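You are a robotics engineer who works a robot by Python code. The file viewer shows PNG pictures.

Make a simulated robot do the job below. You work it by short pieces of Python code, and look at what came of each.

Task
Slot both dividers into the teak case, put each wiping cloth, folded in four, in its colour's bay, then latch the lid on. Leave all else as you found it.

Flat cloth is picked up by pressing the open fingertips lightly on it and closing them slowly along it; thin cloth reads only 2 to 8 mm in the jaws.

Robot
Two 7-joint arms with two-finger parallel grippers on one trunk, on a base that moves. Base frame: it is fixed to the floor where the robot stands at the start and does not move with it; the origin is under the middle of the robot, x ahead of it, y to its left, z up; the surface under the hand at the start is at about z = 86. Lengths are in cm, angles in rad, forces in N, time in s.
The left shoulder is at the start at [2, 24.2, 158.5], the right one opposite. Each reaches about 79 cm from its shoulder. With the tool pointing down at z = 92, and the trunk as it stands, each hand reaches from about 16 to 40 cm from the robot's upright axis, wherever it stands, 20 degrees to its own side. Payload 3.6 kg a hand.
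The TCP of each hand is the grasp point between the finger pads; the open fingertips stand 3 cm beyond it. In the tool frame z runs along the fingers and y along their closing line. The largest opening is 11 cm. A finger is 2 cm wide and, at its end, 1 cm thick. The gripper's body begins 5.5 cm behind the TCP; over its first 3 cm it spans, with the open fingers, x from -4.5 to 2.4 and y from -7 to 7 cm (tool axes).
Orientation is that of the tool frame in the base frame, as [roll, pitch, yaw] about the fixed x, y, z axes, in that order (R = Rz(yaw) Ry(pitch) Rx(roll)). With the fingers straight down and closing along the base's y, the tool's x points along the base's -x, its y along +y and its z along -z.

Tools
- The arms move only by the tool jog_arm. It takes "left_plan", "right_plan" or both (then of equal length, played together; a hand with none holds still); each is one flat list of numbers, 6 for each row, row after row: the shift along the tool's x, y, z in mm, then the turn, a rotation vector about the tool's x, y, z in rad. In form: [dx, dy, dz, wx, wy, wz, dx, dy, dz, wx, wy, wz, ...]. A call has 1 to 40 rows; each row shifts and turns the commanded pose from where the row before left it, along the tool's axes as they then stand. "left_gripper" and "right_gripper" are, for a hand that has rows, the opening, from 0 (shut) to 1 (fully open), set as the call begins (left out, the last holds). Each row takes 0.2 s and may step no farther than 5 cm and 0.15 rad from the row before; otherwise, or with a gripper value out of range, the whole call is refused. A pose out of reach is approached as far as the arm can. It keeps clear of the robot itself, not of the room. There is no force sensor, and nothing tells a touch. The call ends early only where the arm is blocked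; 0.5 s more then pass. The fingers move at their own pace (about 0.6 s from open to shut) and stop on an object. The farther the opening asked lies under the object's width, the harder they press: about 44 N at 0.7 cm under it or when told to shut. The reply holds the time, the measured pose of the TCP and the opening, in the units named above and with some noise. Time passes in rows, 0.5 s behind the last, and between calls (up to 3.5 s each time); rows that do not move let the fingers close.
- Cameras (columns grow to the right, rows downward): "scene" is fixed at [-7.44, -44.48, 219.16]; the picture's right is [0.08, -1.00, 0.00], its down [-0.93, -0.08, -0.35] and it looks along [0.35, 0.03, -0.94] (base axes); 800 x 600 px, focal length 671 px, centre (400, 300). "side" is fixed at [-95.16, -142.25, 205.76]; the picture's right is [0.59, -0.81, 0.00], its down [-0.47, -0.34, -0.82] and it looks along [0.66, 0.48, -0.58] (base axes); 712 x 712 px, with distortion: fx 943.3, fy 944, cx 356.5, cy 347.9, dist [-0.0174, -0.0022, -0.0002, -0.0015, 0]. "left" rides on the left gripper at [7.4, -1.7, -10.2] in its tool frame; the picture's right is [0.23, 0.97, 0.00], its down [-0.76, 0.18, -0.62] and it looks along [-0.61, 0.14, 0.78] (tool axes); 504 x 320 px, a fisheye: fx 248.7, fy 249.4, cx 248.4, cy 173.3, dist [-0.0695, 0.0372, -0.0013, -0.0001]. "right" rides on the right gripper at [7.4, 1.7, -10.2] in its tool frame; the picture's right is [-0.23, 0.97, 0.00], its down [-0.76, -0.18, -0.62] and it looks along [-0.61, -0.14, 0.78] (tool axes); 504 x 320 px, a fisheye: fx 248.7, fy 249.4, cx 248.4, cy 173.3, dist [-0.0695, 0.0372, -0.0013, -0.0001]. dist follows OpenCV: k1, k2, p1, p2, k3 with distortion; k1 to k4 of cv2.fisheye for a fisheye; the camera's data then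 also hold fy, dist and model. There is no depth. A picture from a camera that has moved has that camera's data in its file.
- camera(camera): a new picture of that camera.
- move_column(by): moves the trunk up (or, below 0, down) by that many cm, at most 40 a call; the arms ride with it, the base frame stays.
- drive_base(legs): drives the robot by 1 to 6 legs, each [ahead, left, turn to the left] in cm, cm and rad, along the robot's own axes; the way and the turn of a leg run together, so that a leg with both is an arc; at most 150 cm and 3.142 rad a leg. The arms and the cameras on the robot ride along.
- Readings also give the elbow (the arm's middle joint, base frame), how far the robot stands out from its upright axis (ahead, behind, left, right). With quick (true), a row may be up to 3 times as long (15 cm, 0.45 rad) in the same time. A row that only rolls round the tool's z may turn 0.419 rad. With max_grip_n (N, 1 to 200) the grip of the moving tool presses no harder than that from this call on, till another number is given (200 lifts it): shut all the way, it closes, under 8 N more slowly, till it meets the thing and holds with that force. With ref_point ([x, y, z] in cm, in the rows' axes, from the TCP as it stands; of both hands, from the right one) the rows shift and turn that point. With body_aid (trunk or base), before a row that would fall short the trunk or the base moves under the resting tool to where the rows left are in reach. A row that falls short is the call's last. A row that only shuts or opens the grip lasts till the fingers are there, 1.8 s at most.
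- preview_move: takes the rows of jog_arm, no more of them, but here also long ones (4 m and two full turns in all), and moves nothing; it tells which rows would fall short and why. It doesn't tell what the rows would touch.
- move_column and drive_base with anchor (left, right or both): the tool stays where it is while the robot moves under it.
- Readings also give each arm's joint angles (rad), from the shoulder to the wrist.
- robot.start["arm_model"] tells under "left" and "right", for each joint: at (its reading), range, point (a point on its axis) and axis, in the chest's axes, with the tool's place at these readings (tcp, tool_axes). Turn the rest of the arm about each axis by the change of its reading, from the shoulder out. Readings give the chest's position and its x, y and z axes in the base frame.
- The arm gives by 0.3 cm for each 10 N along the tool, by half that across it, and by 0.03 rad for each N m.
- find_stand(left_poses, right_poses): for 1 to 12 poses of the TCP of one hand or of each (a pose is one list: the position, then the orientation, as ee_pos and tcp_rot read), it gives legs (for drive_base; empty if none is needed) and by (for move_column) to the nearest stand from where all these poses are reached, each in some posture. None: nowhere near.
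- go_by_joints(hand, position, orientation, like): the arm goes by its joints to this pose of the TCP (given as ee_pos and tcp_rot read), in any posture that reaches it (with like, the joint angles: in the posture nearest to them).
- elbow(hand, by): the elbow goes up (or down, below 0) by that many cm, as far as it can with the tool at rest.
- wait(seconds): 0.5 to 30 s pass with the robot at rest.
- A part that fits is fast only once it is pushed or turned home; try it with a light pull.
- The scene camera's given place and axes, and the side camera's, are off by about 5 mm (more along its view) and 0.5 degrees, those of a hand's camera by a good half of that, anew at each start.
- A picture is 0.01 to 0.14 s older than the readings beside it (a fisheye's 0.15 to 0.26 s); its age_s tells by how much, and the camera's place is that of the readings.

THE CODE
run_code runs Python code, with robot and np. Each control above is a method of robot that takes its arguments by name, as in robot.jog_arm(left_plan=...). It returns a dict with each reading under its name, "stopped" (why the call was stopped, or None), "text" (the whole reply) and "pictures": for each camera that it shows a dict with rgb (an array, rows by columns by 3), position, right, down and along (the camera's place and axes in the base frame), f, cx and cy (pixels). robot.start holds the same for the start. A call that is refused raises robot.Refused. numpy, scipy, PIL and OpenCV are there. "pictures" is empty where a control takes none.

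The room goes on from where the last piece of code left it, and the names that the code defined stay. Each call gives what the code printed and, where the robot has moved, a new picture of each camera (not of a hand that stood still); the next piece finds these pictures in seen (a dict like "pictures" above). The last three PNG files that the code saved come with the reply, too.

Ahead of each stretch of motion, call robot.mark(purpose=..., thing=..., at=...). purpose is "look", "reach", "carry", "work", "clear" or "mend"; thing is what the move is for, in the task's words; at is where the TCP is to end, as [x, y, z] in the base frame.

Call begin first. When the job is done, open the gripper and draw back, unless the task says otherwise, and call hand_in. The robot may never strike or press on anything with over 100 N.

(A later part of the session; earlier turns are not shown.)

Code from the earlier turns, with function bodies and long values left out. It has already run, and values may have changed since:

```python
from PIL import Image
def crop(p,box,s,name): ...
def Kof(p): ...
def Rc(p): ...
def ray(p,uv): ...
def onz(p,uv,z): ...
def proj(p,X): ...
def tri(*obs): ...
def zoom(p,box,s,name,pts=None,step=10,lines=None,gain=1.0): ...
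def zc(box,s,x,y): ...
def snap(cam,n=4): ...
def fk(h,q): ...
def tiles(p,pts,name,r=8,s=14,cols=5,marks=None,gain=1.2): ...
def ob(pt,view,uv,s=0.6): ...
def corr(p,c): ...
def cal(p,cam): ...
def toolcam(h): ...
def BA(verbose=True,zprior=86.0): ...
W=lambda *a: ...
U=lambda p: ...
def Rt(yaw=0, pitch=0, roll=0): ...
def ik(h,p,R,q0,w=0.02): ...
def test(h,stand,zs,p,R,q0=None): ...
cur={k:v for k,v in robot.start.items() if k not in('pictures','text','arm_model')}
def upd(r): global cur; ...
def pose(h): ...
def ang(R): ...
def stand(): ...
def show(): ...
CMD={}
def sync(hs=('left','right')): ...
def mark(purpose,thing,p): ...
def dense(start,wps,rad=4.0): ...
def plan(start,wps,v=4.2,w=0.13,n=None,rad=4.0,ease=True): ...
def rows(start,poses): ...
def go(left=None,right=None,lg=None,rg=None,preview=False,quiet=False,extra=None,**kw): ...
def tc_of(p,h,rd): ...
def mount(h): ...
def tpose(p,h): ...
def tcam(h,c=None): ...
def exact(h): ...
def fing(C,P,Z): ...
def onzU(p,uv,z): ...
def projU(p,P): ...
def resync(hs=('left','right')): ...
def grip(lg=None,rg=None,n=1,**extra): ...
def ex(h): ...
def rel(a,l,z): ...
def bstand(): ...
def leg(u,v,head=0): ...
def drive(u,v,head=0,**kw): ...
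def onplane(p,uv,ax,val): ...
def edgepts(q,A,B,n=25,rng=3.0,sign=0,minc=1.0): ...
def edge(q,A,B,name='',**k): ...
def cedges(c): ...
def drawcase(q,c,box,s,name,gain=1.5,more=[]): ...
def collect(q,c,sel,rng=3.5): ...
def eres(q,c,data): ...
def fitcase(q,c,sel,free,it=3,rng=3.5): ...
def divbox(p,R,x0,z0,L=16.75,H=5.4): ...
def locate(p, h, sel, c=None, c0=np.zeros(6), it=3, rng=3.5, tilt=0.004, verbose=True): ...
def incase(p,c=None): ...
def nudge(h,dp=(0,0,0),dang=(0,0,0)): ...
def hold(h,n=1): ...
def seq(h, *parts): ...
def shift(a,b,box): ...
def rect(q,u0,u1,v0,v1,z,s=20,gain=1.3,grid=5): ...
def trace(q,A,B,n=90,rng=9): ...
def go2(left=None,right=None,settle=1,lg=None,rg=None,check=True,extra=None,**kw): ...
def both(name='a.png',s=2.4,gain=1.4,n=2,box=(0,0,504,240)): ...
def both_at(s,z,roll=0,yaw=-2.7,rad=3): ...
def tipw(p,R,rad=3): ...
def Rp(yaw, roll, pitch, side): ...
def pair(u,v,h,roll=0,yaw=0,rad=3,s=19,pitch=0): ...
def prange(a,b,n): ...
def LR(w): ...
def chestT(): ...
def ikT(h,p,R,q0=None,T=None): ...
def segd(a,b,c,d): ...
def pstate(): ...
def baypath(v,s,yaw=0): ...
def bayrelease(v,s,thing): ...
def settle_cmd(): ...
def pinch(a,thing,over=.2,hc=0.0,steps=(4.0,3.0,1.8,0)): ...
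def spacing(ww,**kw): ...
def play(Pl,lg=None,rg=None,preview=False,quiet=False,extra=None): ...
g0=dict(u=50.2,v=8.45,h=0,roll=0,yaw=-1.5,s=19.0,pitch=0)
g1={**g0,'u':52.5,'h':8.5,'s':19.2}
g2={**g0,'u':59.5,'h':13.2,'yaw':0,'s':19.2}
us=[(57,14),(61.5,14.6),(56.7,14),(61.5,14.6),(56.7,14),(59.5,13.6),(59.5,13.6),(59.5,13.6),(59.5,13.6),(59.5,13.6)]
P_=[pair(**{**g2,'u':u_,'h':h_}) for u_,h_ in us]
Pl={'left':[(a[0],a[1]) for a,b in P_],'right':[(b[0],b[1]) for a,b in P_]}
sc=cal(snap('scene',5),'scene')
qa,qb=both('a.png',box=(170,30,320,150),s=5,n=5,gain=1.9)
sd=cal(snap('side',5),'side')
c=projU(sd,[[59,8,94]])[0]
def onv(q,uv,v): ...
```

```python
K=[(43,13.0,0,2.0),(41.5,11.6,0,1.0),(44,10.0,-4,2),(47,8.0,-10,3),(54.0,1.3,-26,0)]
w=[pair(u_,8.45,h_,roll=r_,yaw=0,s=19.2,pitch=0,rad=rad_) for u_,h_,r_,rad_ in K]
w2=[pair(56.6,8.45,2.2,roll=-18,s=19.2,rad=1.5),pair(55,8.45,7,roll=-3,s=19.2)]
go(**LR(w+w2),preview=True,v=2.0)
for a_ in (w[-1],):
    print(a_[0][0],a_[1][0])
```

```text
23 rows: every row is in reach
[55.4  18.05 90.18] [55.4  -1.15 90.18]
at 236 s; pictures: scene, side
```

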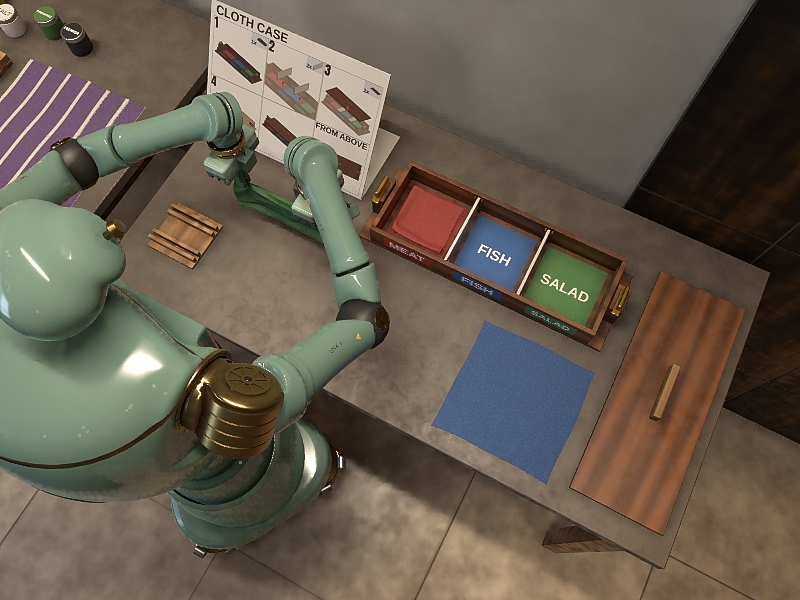

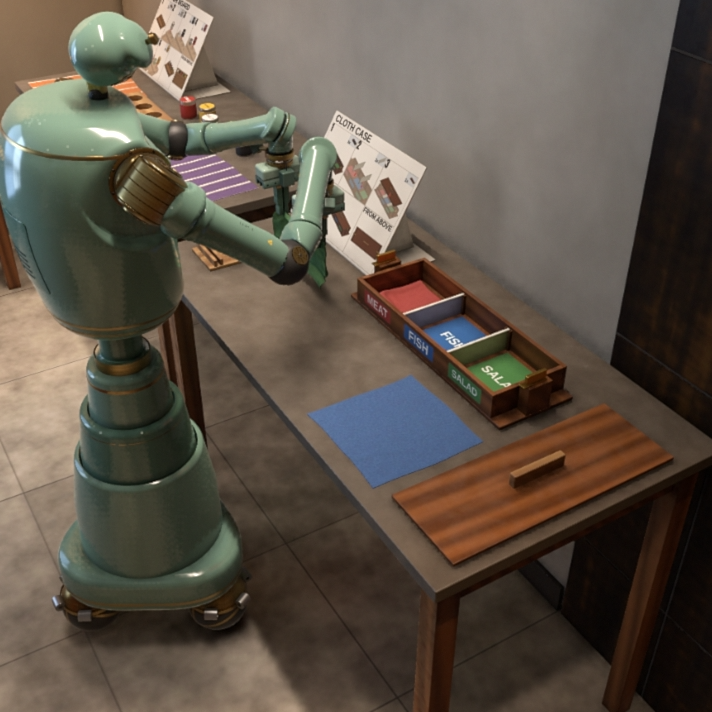

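```python
mark('work','green cloth',w[-1][0][0])
go2(**LR(w[:2]),v=3.0,settle=0)
go2(**LR(w[2:]),v=1.4,settle=2)
sc=cal(snap('scene',5),'scene'); sd=cal(snap('side',5),'side')
rect(sc,34,64,-10,26,86.0,s=26,gain=1.6).save('s.png')
qa,qb=both('a.png',box=(40,0,464,240),s=2.5,n=3)
```

```text
left exact [ 41.46  18.17 100.79] [-90.12   0.27   0.26] vs cmd [-0.04  0.12 -0.01]
   width 0.27
right exact [ 41.43  -1.18 100.91] [90.2   0.14  0.06] vs cmd [-0.07 -0.03  0.11]
   width 0.23
left exact [55.58 17.97 90.14] [-90.25   0.28  25.92] vs cmd [ 0.18 -0.08 -0.03]
   width 0.27
right exact [55.57 -1.25 90.34] [ 90.12  -0.03 -25.78] vs cmd [ 0.16 -0.1   0.17]
   width 0.23
at 242 s; pictures: scene, right, left, side, s.png, a.png
```

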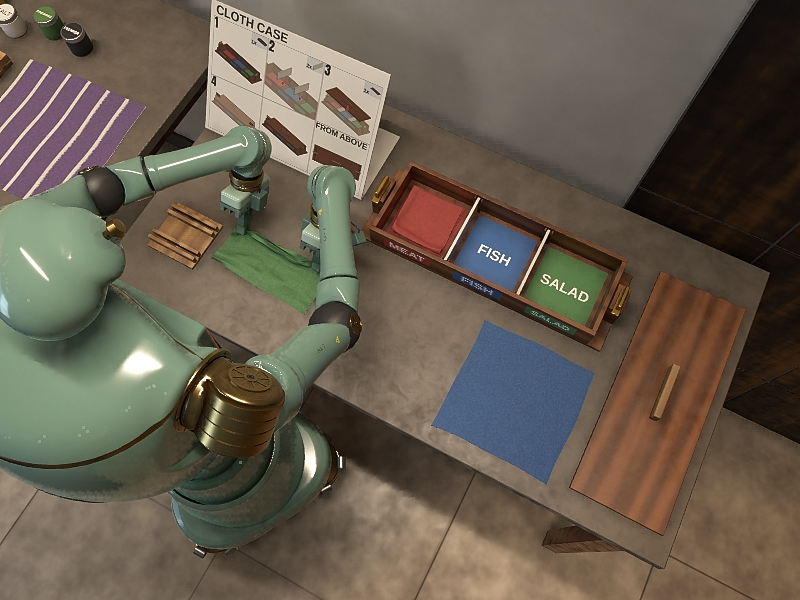

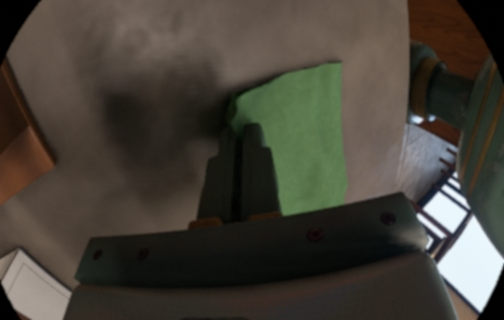

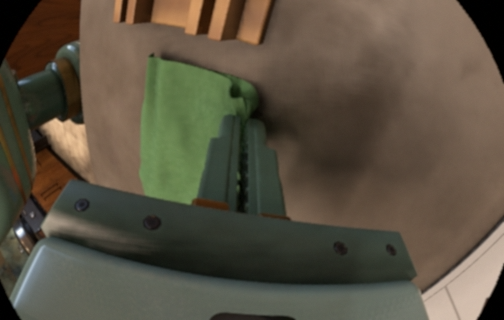

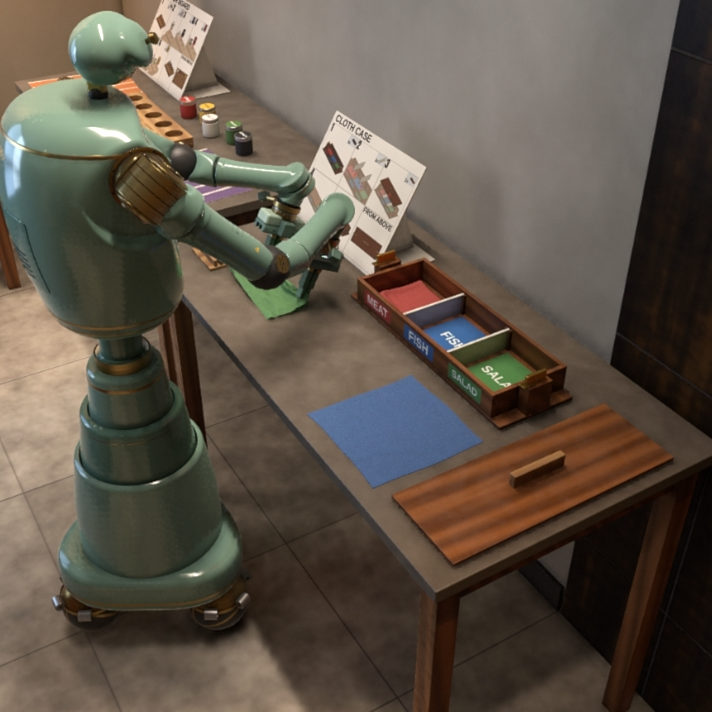

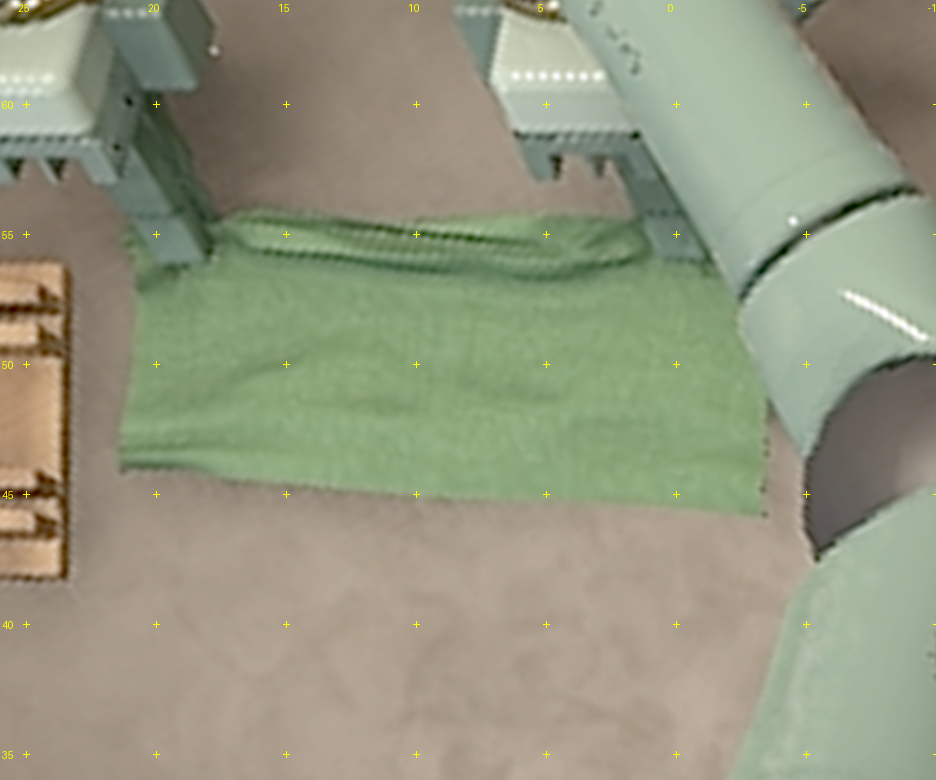

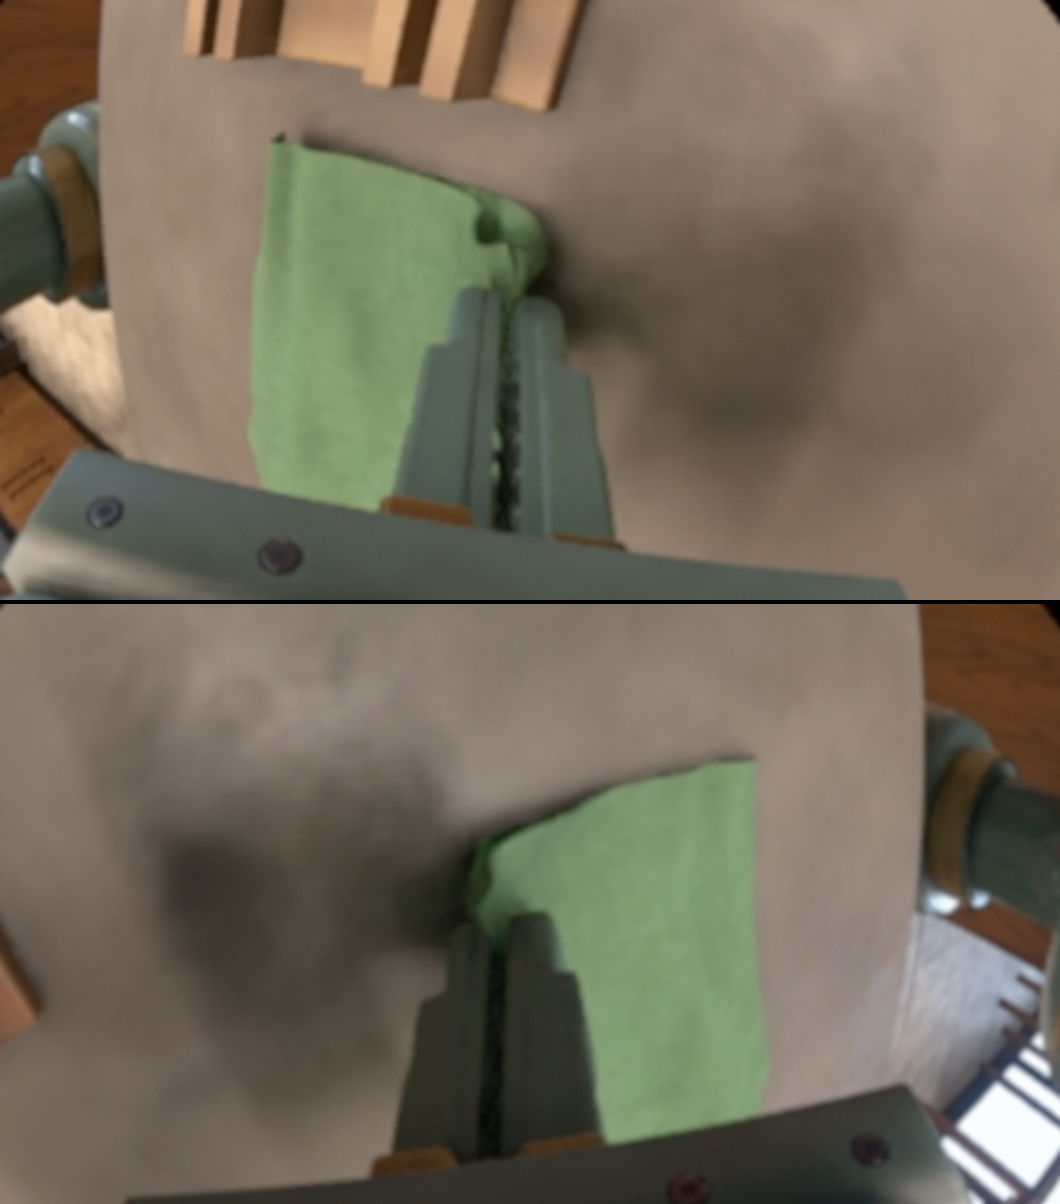

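```python
qa=cal(snap('left',6),'left'); qb=cal(snap('right',6),'right'); sd=cal(snap('side',8),'side')
zoom(qa,(130,40,280,140),7,'a.png',step=10,gain=1.7)
zoom(qb,(210,45,360,145),7,'b.png',step=10,gain=1.9)
zoom(sd,(225,255,320,330),10,'t.png',step=10,gain=1.4)
```

```text
at 242 s; pictures: a.png, b.png, t.png
```

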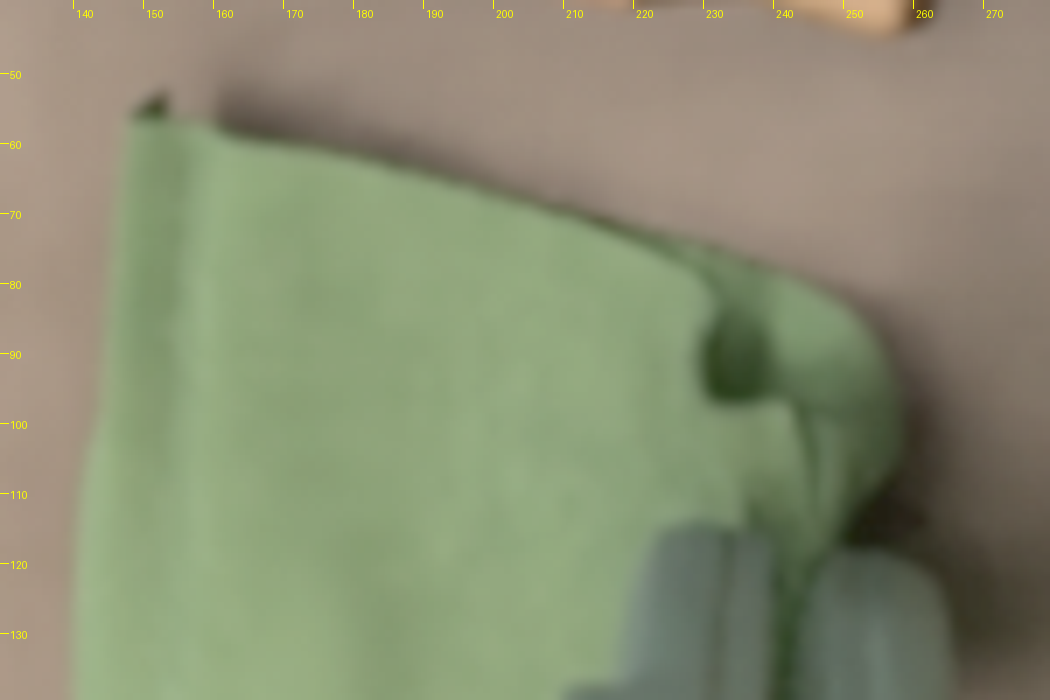

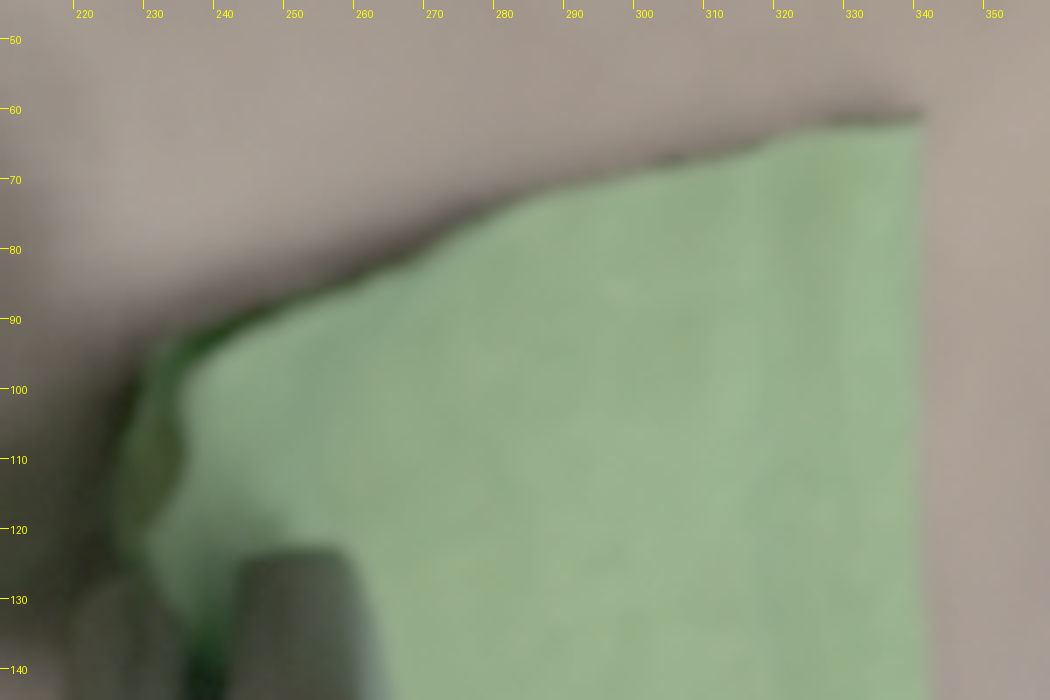

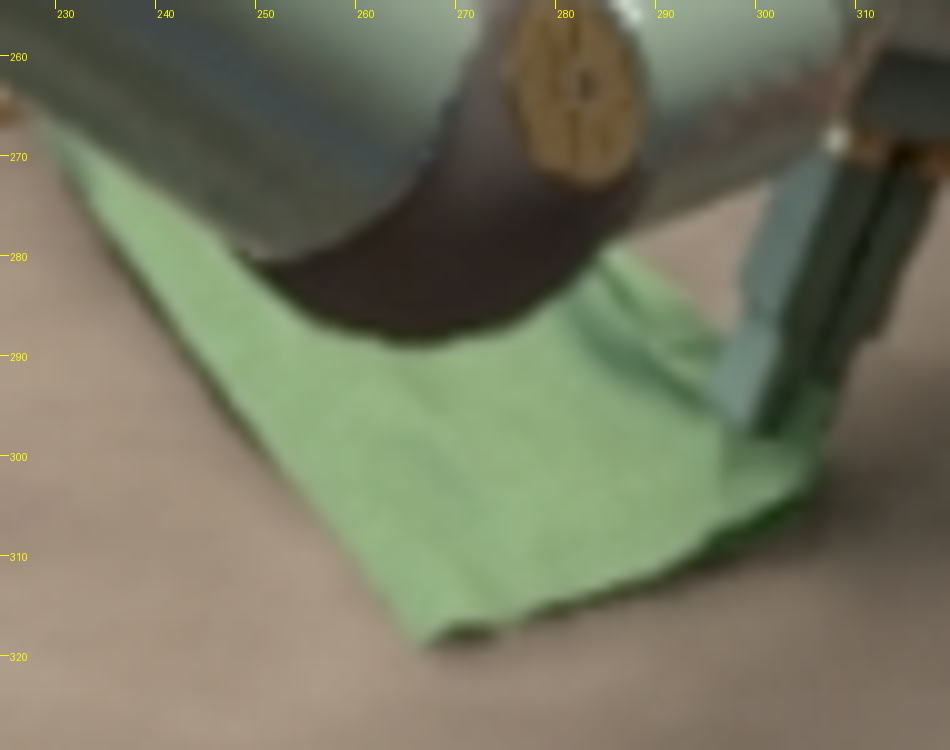

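```python
mark('clear','green cloth',(50,18,99))
play({h:hold(h) for h in('left','right')},lg=1.6,rg=1.6,quiet=True)
w2=[pair(56.8,8.45,2.0,roll=-18,s=19.2,rad=1.5),pair(56.5,8.45,5.5,roll=-8,s=19.6,rad=2),pair(50,8.45,9,roll=0,s=22)]
go2(**LR(w2),v=2.0,w=.1,settle=2)
sc=cal(snap('scene',5),'scene'); sd=cal(snap('side',5),'side')
rect(sc,36,62,-10,26,86.0,s=26,gain=1.6).save('s.png')
qa,qb=both('a.png',box=(120,20,400,230),s=3,n=4,gain=1.6)
ims=[rect(q,38,62,-8,24,86.1,s=20,gain=1.5) for q in (qa,qb)]
im=Image.new('RGB',(ims[0].width*2+4,ims[0].height)); im.paste(ims[0],(0,0)); im.paste(ims[1],(ims[0].width+4,0)); im.save('b.png')
```

```text
left exact [50.14 19.59 98.12] [-90.16   0.31  -0.17] vs cmd [ 0.14  0.14 -0.08]
   width 1.56
right exact [49.96 -2.86 98.5 ] [90.18  0.01  0.09] vs cmd [-0.04 -0.31  0.3 ]
   width 1.65
at 245 s; pictures: scene, right, left, side, s.png, a.png, b.png
```

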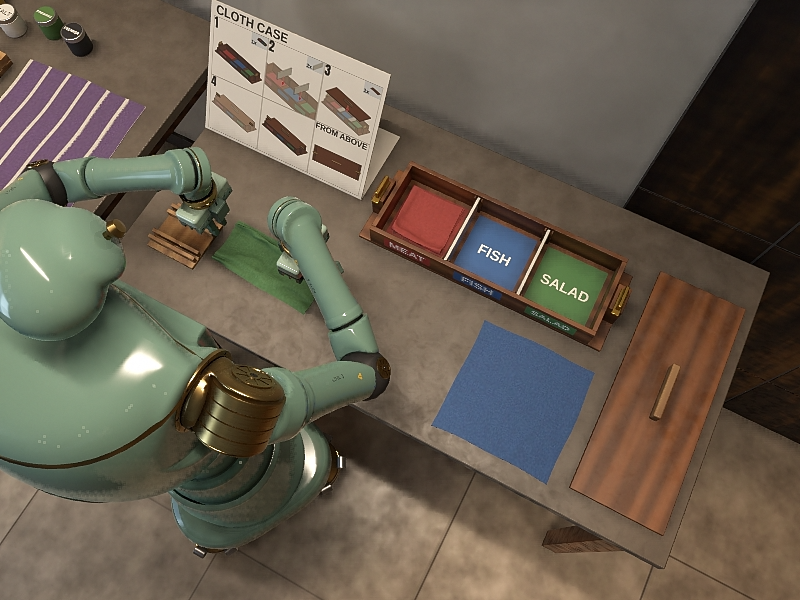

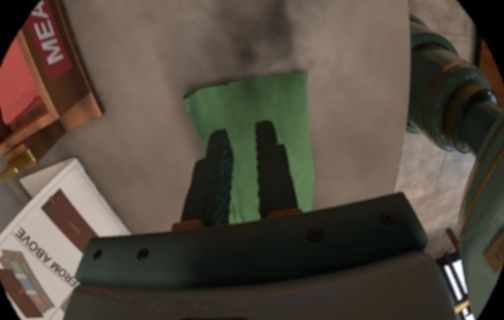

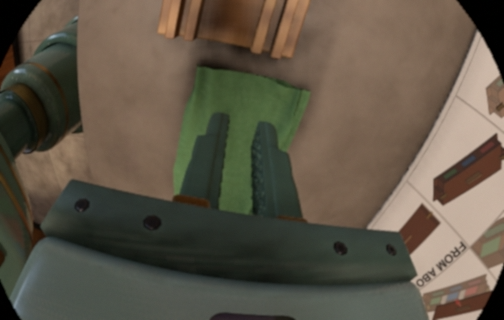

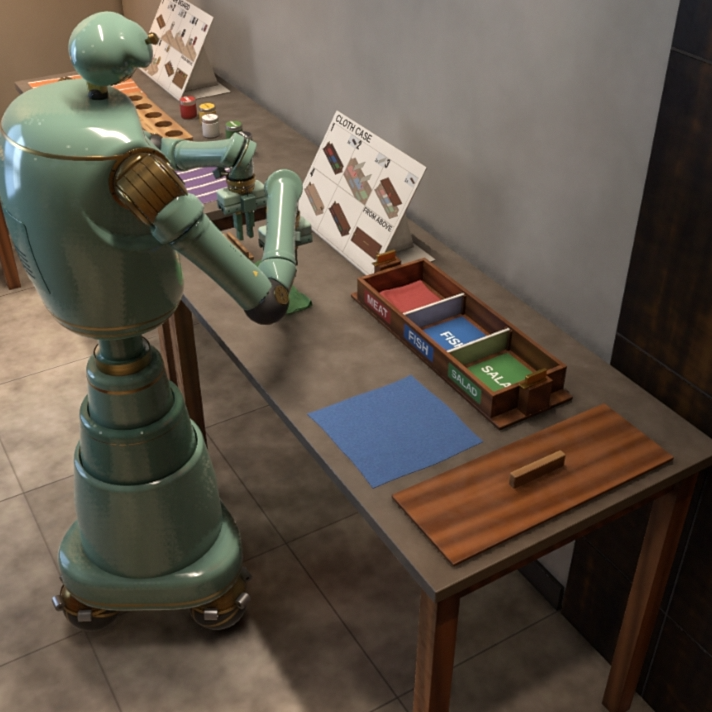

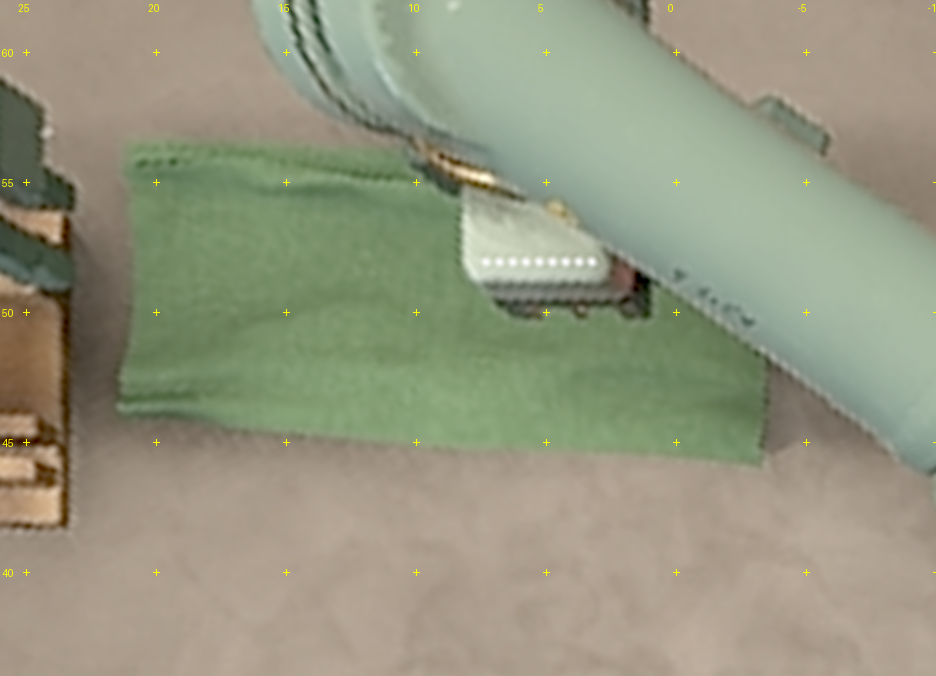

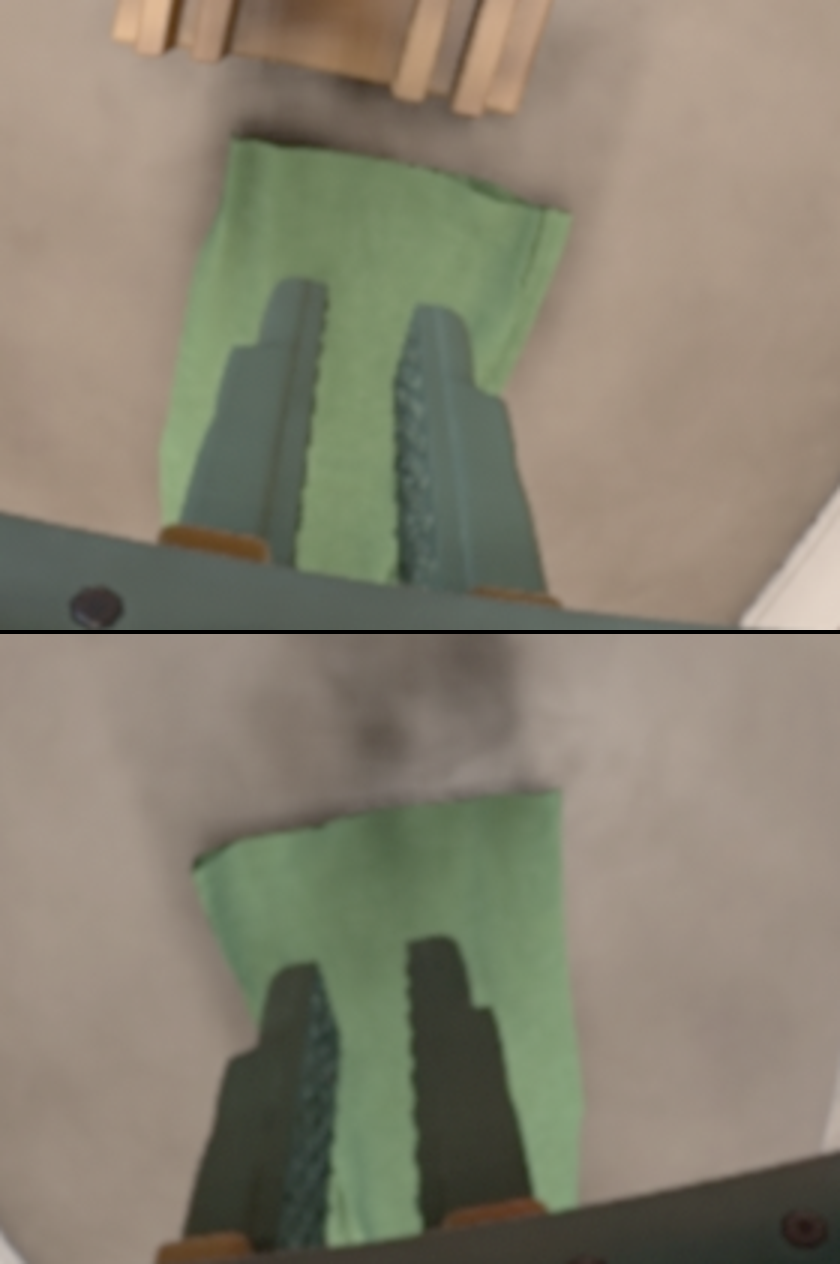

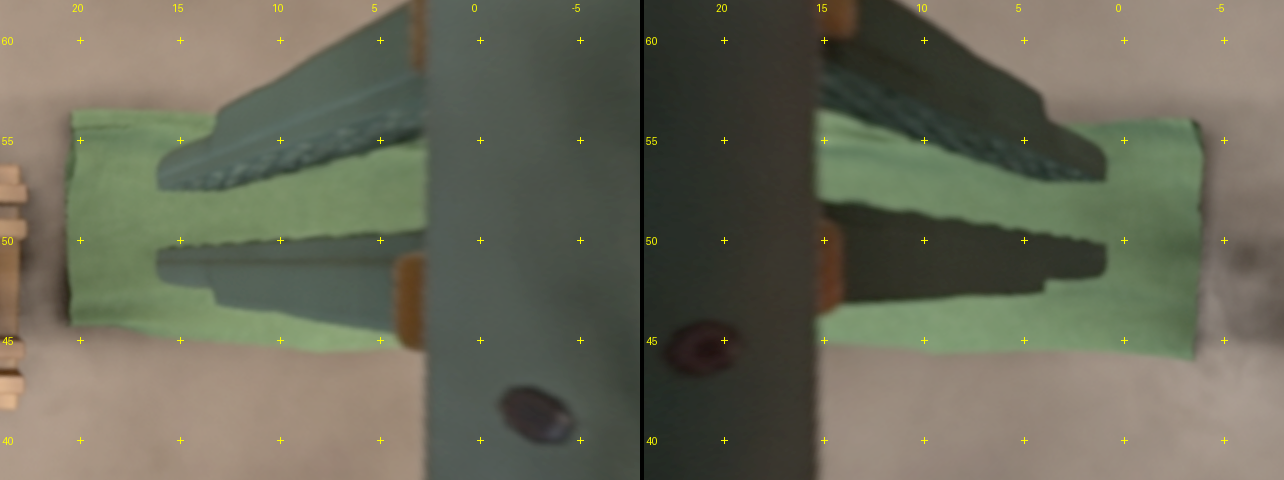

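```python
print(onzU(qb,(120+561/3,20+(789-634)/3),86.0), onzU(sc,(305.5,313),86.0))
settle_cmd()
pc=np.array([45.7,-1.85])
mark('mend','green cloth',(pc[0],pc[1],89.1))
go2(right=[tipw((pc[0],pc[1],87.6),Rt(208),0)],rg=2.5,settle=2,w=.15)
qb=cal(snap('right',4),'right')
zoom(qb,(130,20,370,230),4.5,'a.png',step=20,gain=1.6,pts=projU(qb,[[44.1,-3.5,86],[pc[0],pc[1],86]]))
rect(qb,40,58,-8,10,86.0,s=36,gain=1.7,grid=2).save('b.png')
```

```text
[43.92 -3.41 86.  ] [44.56 -3.56 86.  ]
right exact [45.81 -1.54 90.64] [-151.91   -0.06    0.3 ] vs cmd [ 0.11  0.31 -0.16]
   width 2.56
at 248 s; pictures: scene, right, side, a.png, b.png
```

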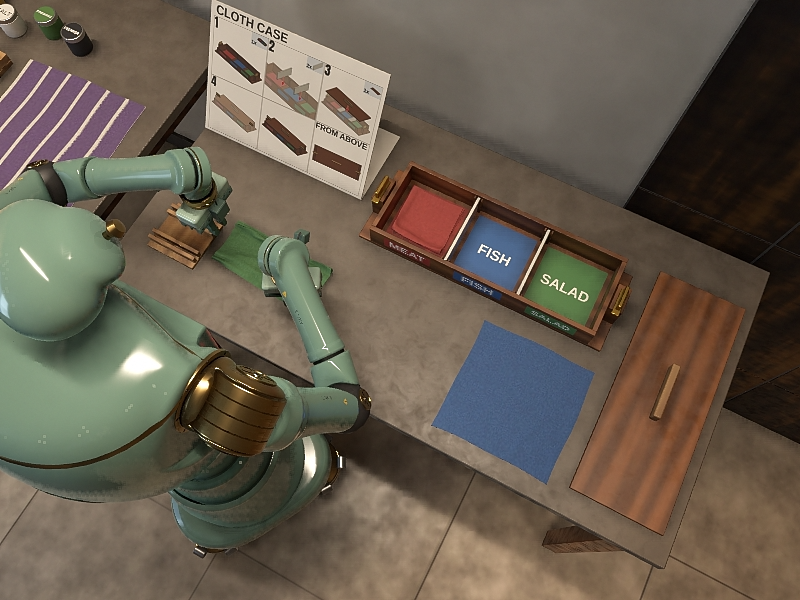

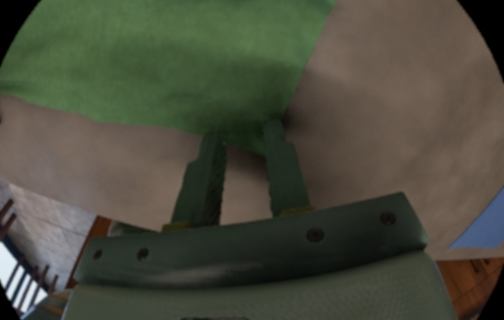

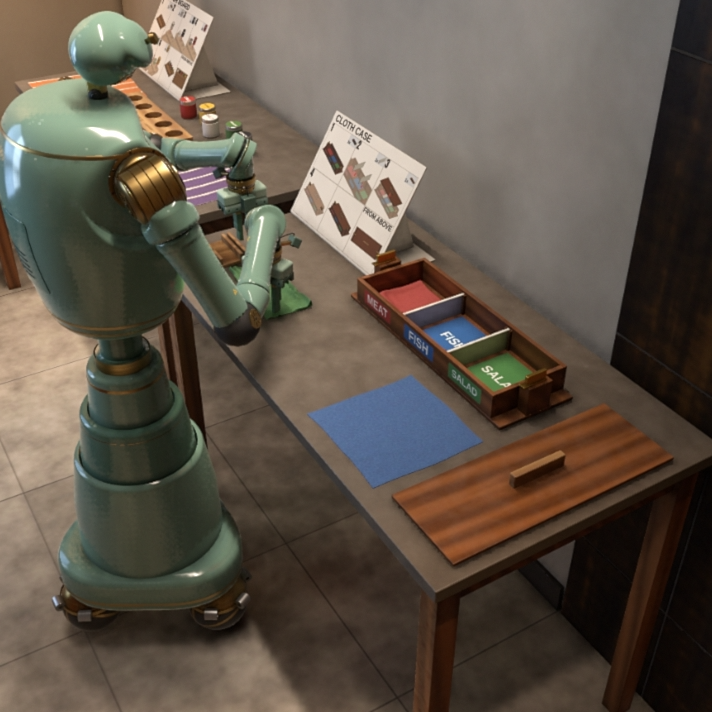

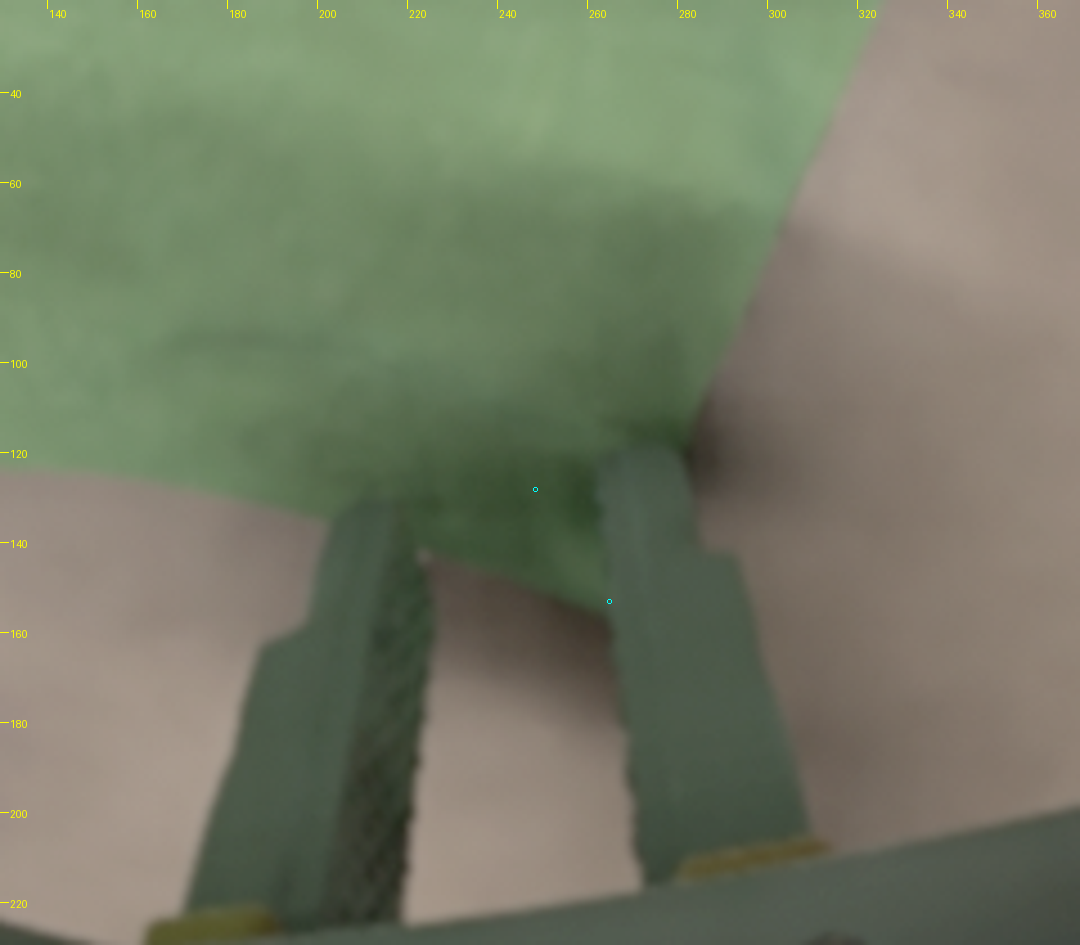

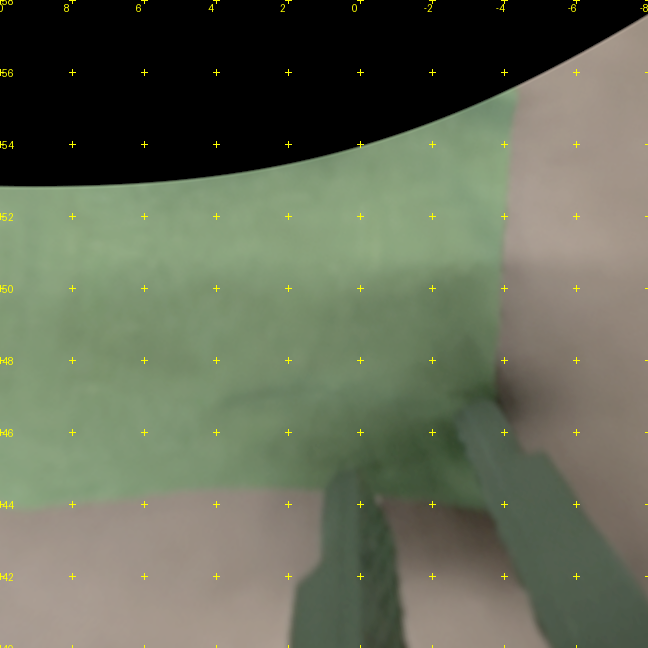

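```python
CMD['right']=exact('right')
go2(right=[tipw((45.95,-1.8,85.75),Rt(208),0)],settle=0,n=3)
for w_ in (1.9,1.1,0): play({'right':hold('right')},rg=w_,quiet=True)
ex('right'); print(cur['right_width'])
assert 0.1<cur['right_width']<0.5
mark('mend','green cloth',(57,3,95.5))
go2(right=[tipw((46.6,-1.5,88.5),Rt(208,2),1.5),tipw((49.8,0,92.0),Rt(203,7),2.5),tipw((53.5,1.8,93.1),Rt(198,12),2),tipw((56,3.0,92.5),Rt(195,16),0)],v=1.8,settle=2)
sc=cal(snap('scene',5),'scene'); sd=cal(snap('side',5),'side')
rect(sc,36,62,-10,26,86.0,s=26,gain=1.6).save('s.png')
zoom(sd,(225,240,330,335),9,'t.png',step=10,gain=1.4)
qa,qb=both('a.png',box=(100,20,400,230),s=3,n=3,gain=1.6)
```

```text
right exact [45.9  -1.66 89.17] [-152.08   -0.06   -0.04] vs cmd [-0.05  0.14  0.22]
   width 2.56
right exact [45.98 -1.86 89.18] [-152.15   -0.02    0.07] vs cmd [ 0.03 -0.06  0.23]
0.26
right exact [56.85  2.99 95.63] [-165.08   15.66   -0.15] vs cmd [-0.01 -0.23  0.05]
   width 0.26
at 258 s; pictures: scene, right, side, s.png, t.png, a.png
```

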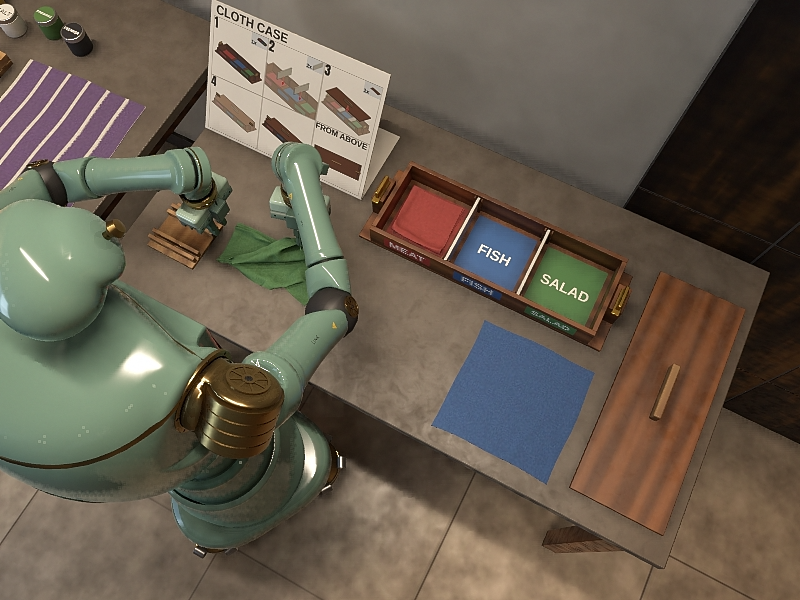

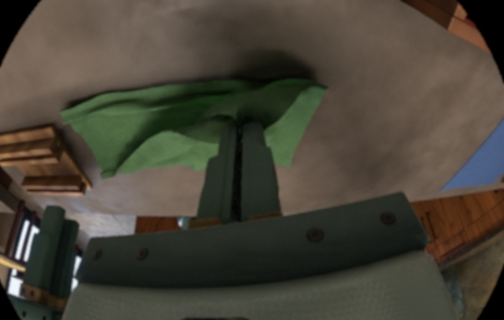

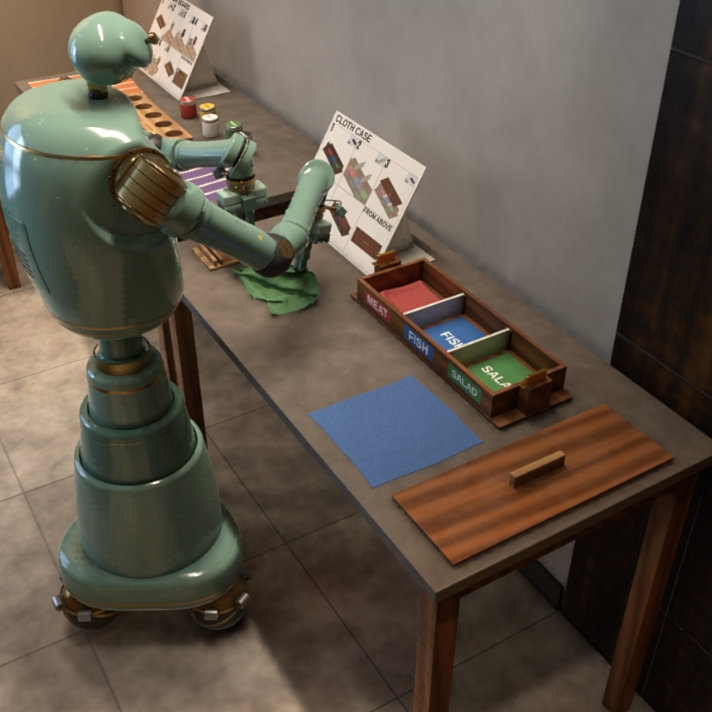

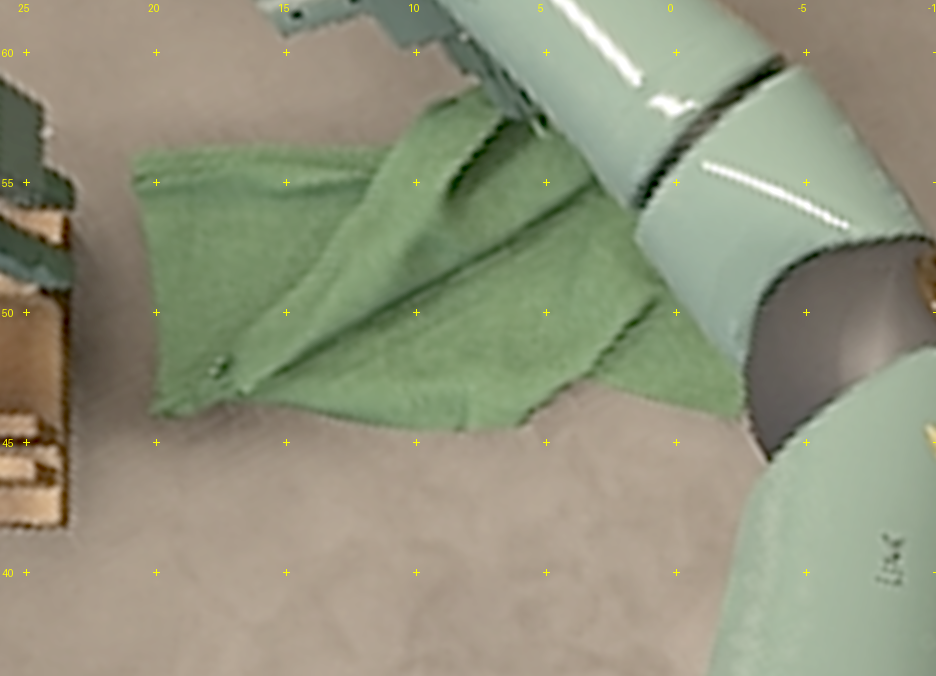

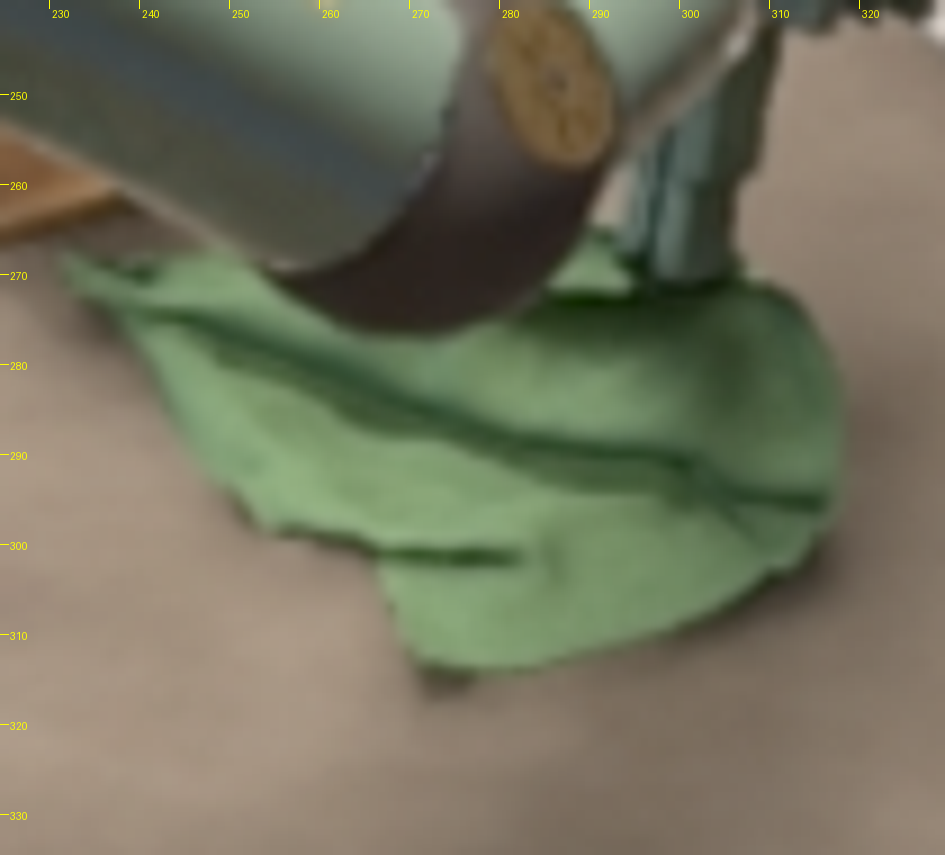

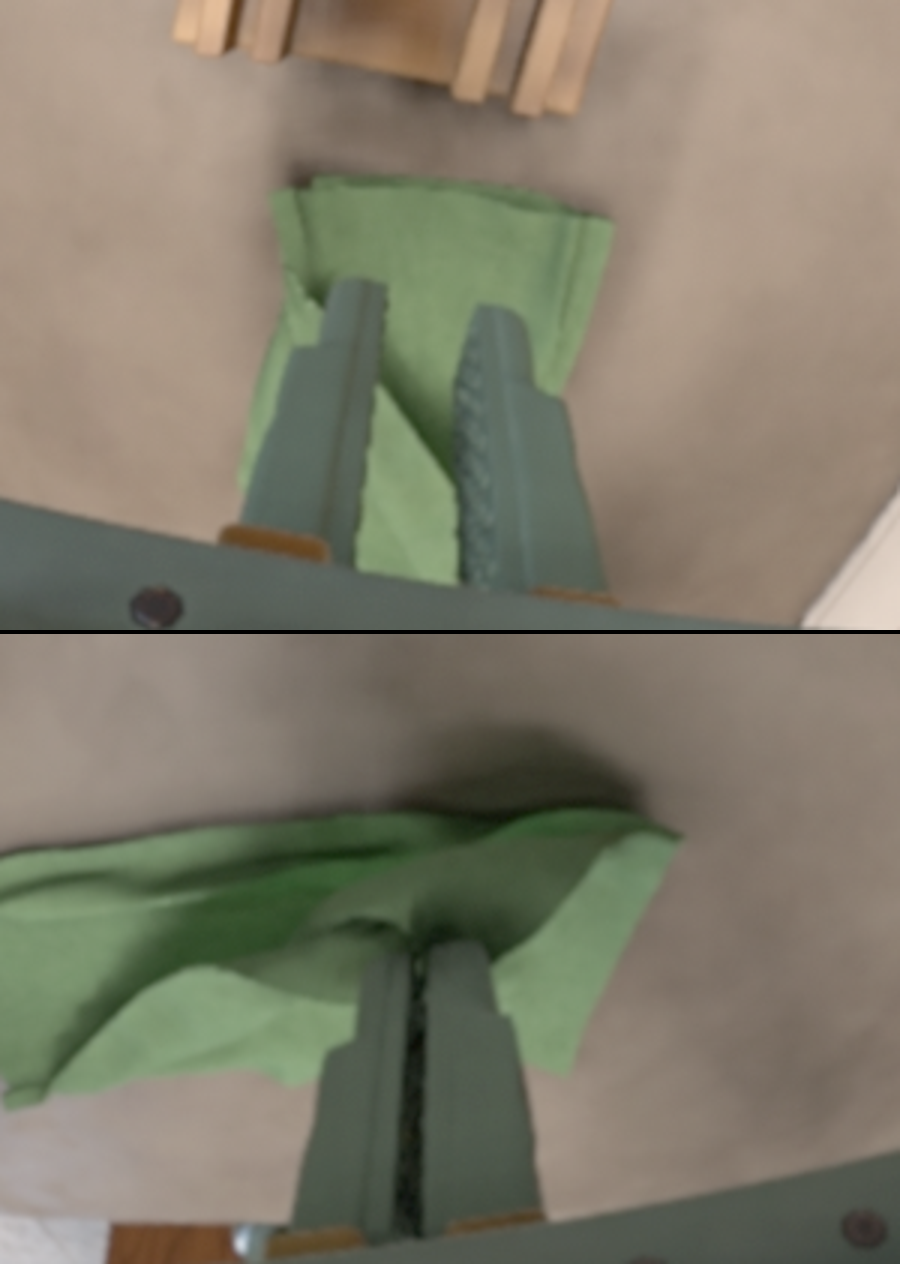

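```python
mark('mend','green cloth',(45.9,-2,89.2))
go2(right=[tipw((53.3,1.7,93.0),Rt(198,12),2),tipw((49.6,-0.2,91.6),Rt(203,7),2.5),tipw((46.2,-1.9,88.2),Rt(208,2),1.5),tipw((45.8,-2.15,85.97),Rt(208,0),0)],v=1.8,settle=0)
play({'right':hold('right')},rg=2.6,quiet=True)
mark('clear','green cloth',(54.3,8.4,95))
a1=dict(u=50.4,v=8.4,h=5.0,roll=0,yaw=88.5,s=9,pitch=8)
Lw,Rw=pair(**a1)
go2(right=[tipw((46.2,-2.0,89.5),Rt(207,1),2),tipw((52,0,92),Rt(192,5),3),Rw],left=[tipw((47.5,18,95),Rt(-60,3),3),tipw((45.5,13,93.5),Rt(-25,6),3),Lw],settle=2,v=3.0,w=.14)
sc=cal(snap('scene',5),'scene'); sd=cal(snap('side',5),'side')
rect(sc,36,62,-10,26,86.0,s=26,gain=1.6).save('s.png')
qa,qb=both('a.png',box=(20,20,484,230),s=2.4,n=3,gain=1.6)
ims=[rect(q,40,60,-8,24,86.15,s=30,gain=1.6) for q in (qa,qb)]
im=Image.new('RGB',(ims[0].width,ims[0].height*2+4)); im.paste(ims[0],(0,0)); im.paste(ims[1],(0,ims[0].height+4)); im.save('b.png')
```

```text
right exact [46.01 -2.29 89.31] [-151.89   -0.12   -0.11] vs cmd [ 0.21 -0.14  0.14]
   width 0.26
left exact [45.24  8.35 94.25] [-1.57  7.93 -0.17] vs cmd [-0.22 -0.18  0.08]
   width 1.56
right exact [55.33  8.28 94.19] [178.41   7.64  -0.24] vs cmd [-0.02  0.01  0.02]
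   width 2.54
at 264 s; pictures: scene, right, left, side, s.png, a.png, b.png
```

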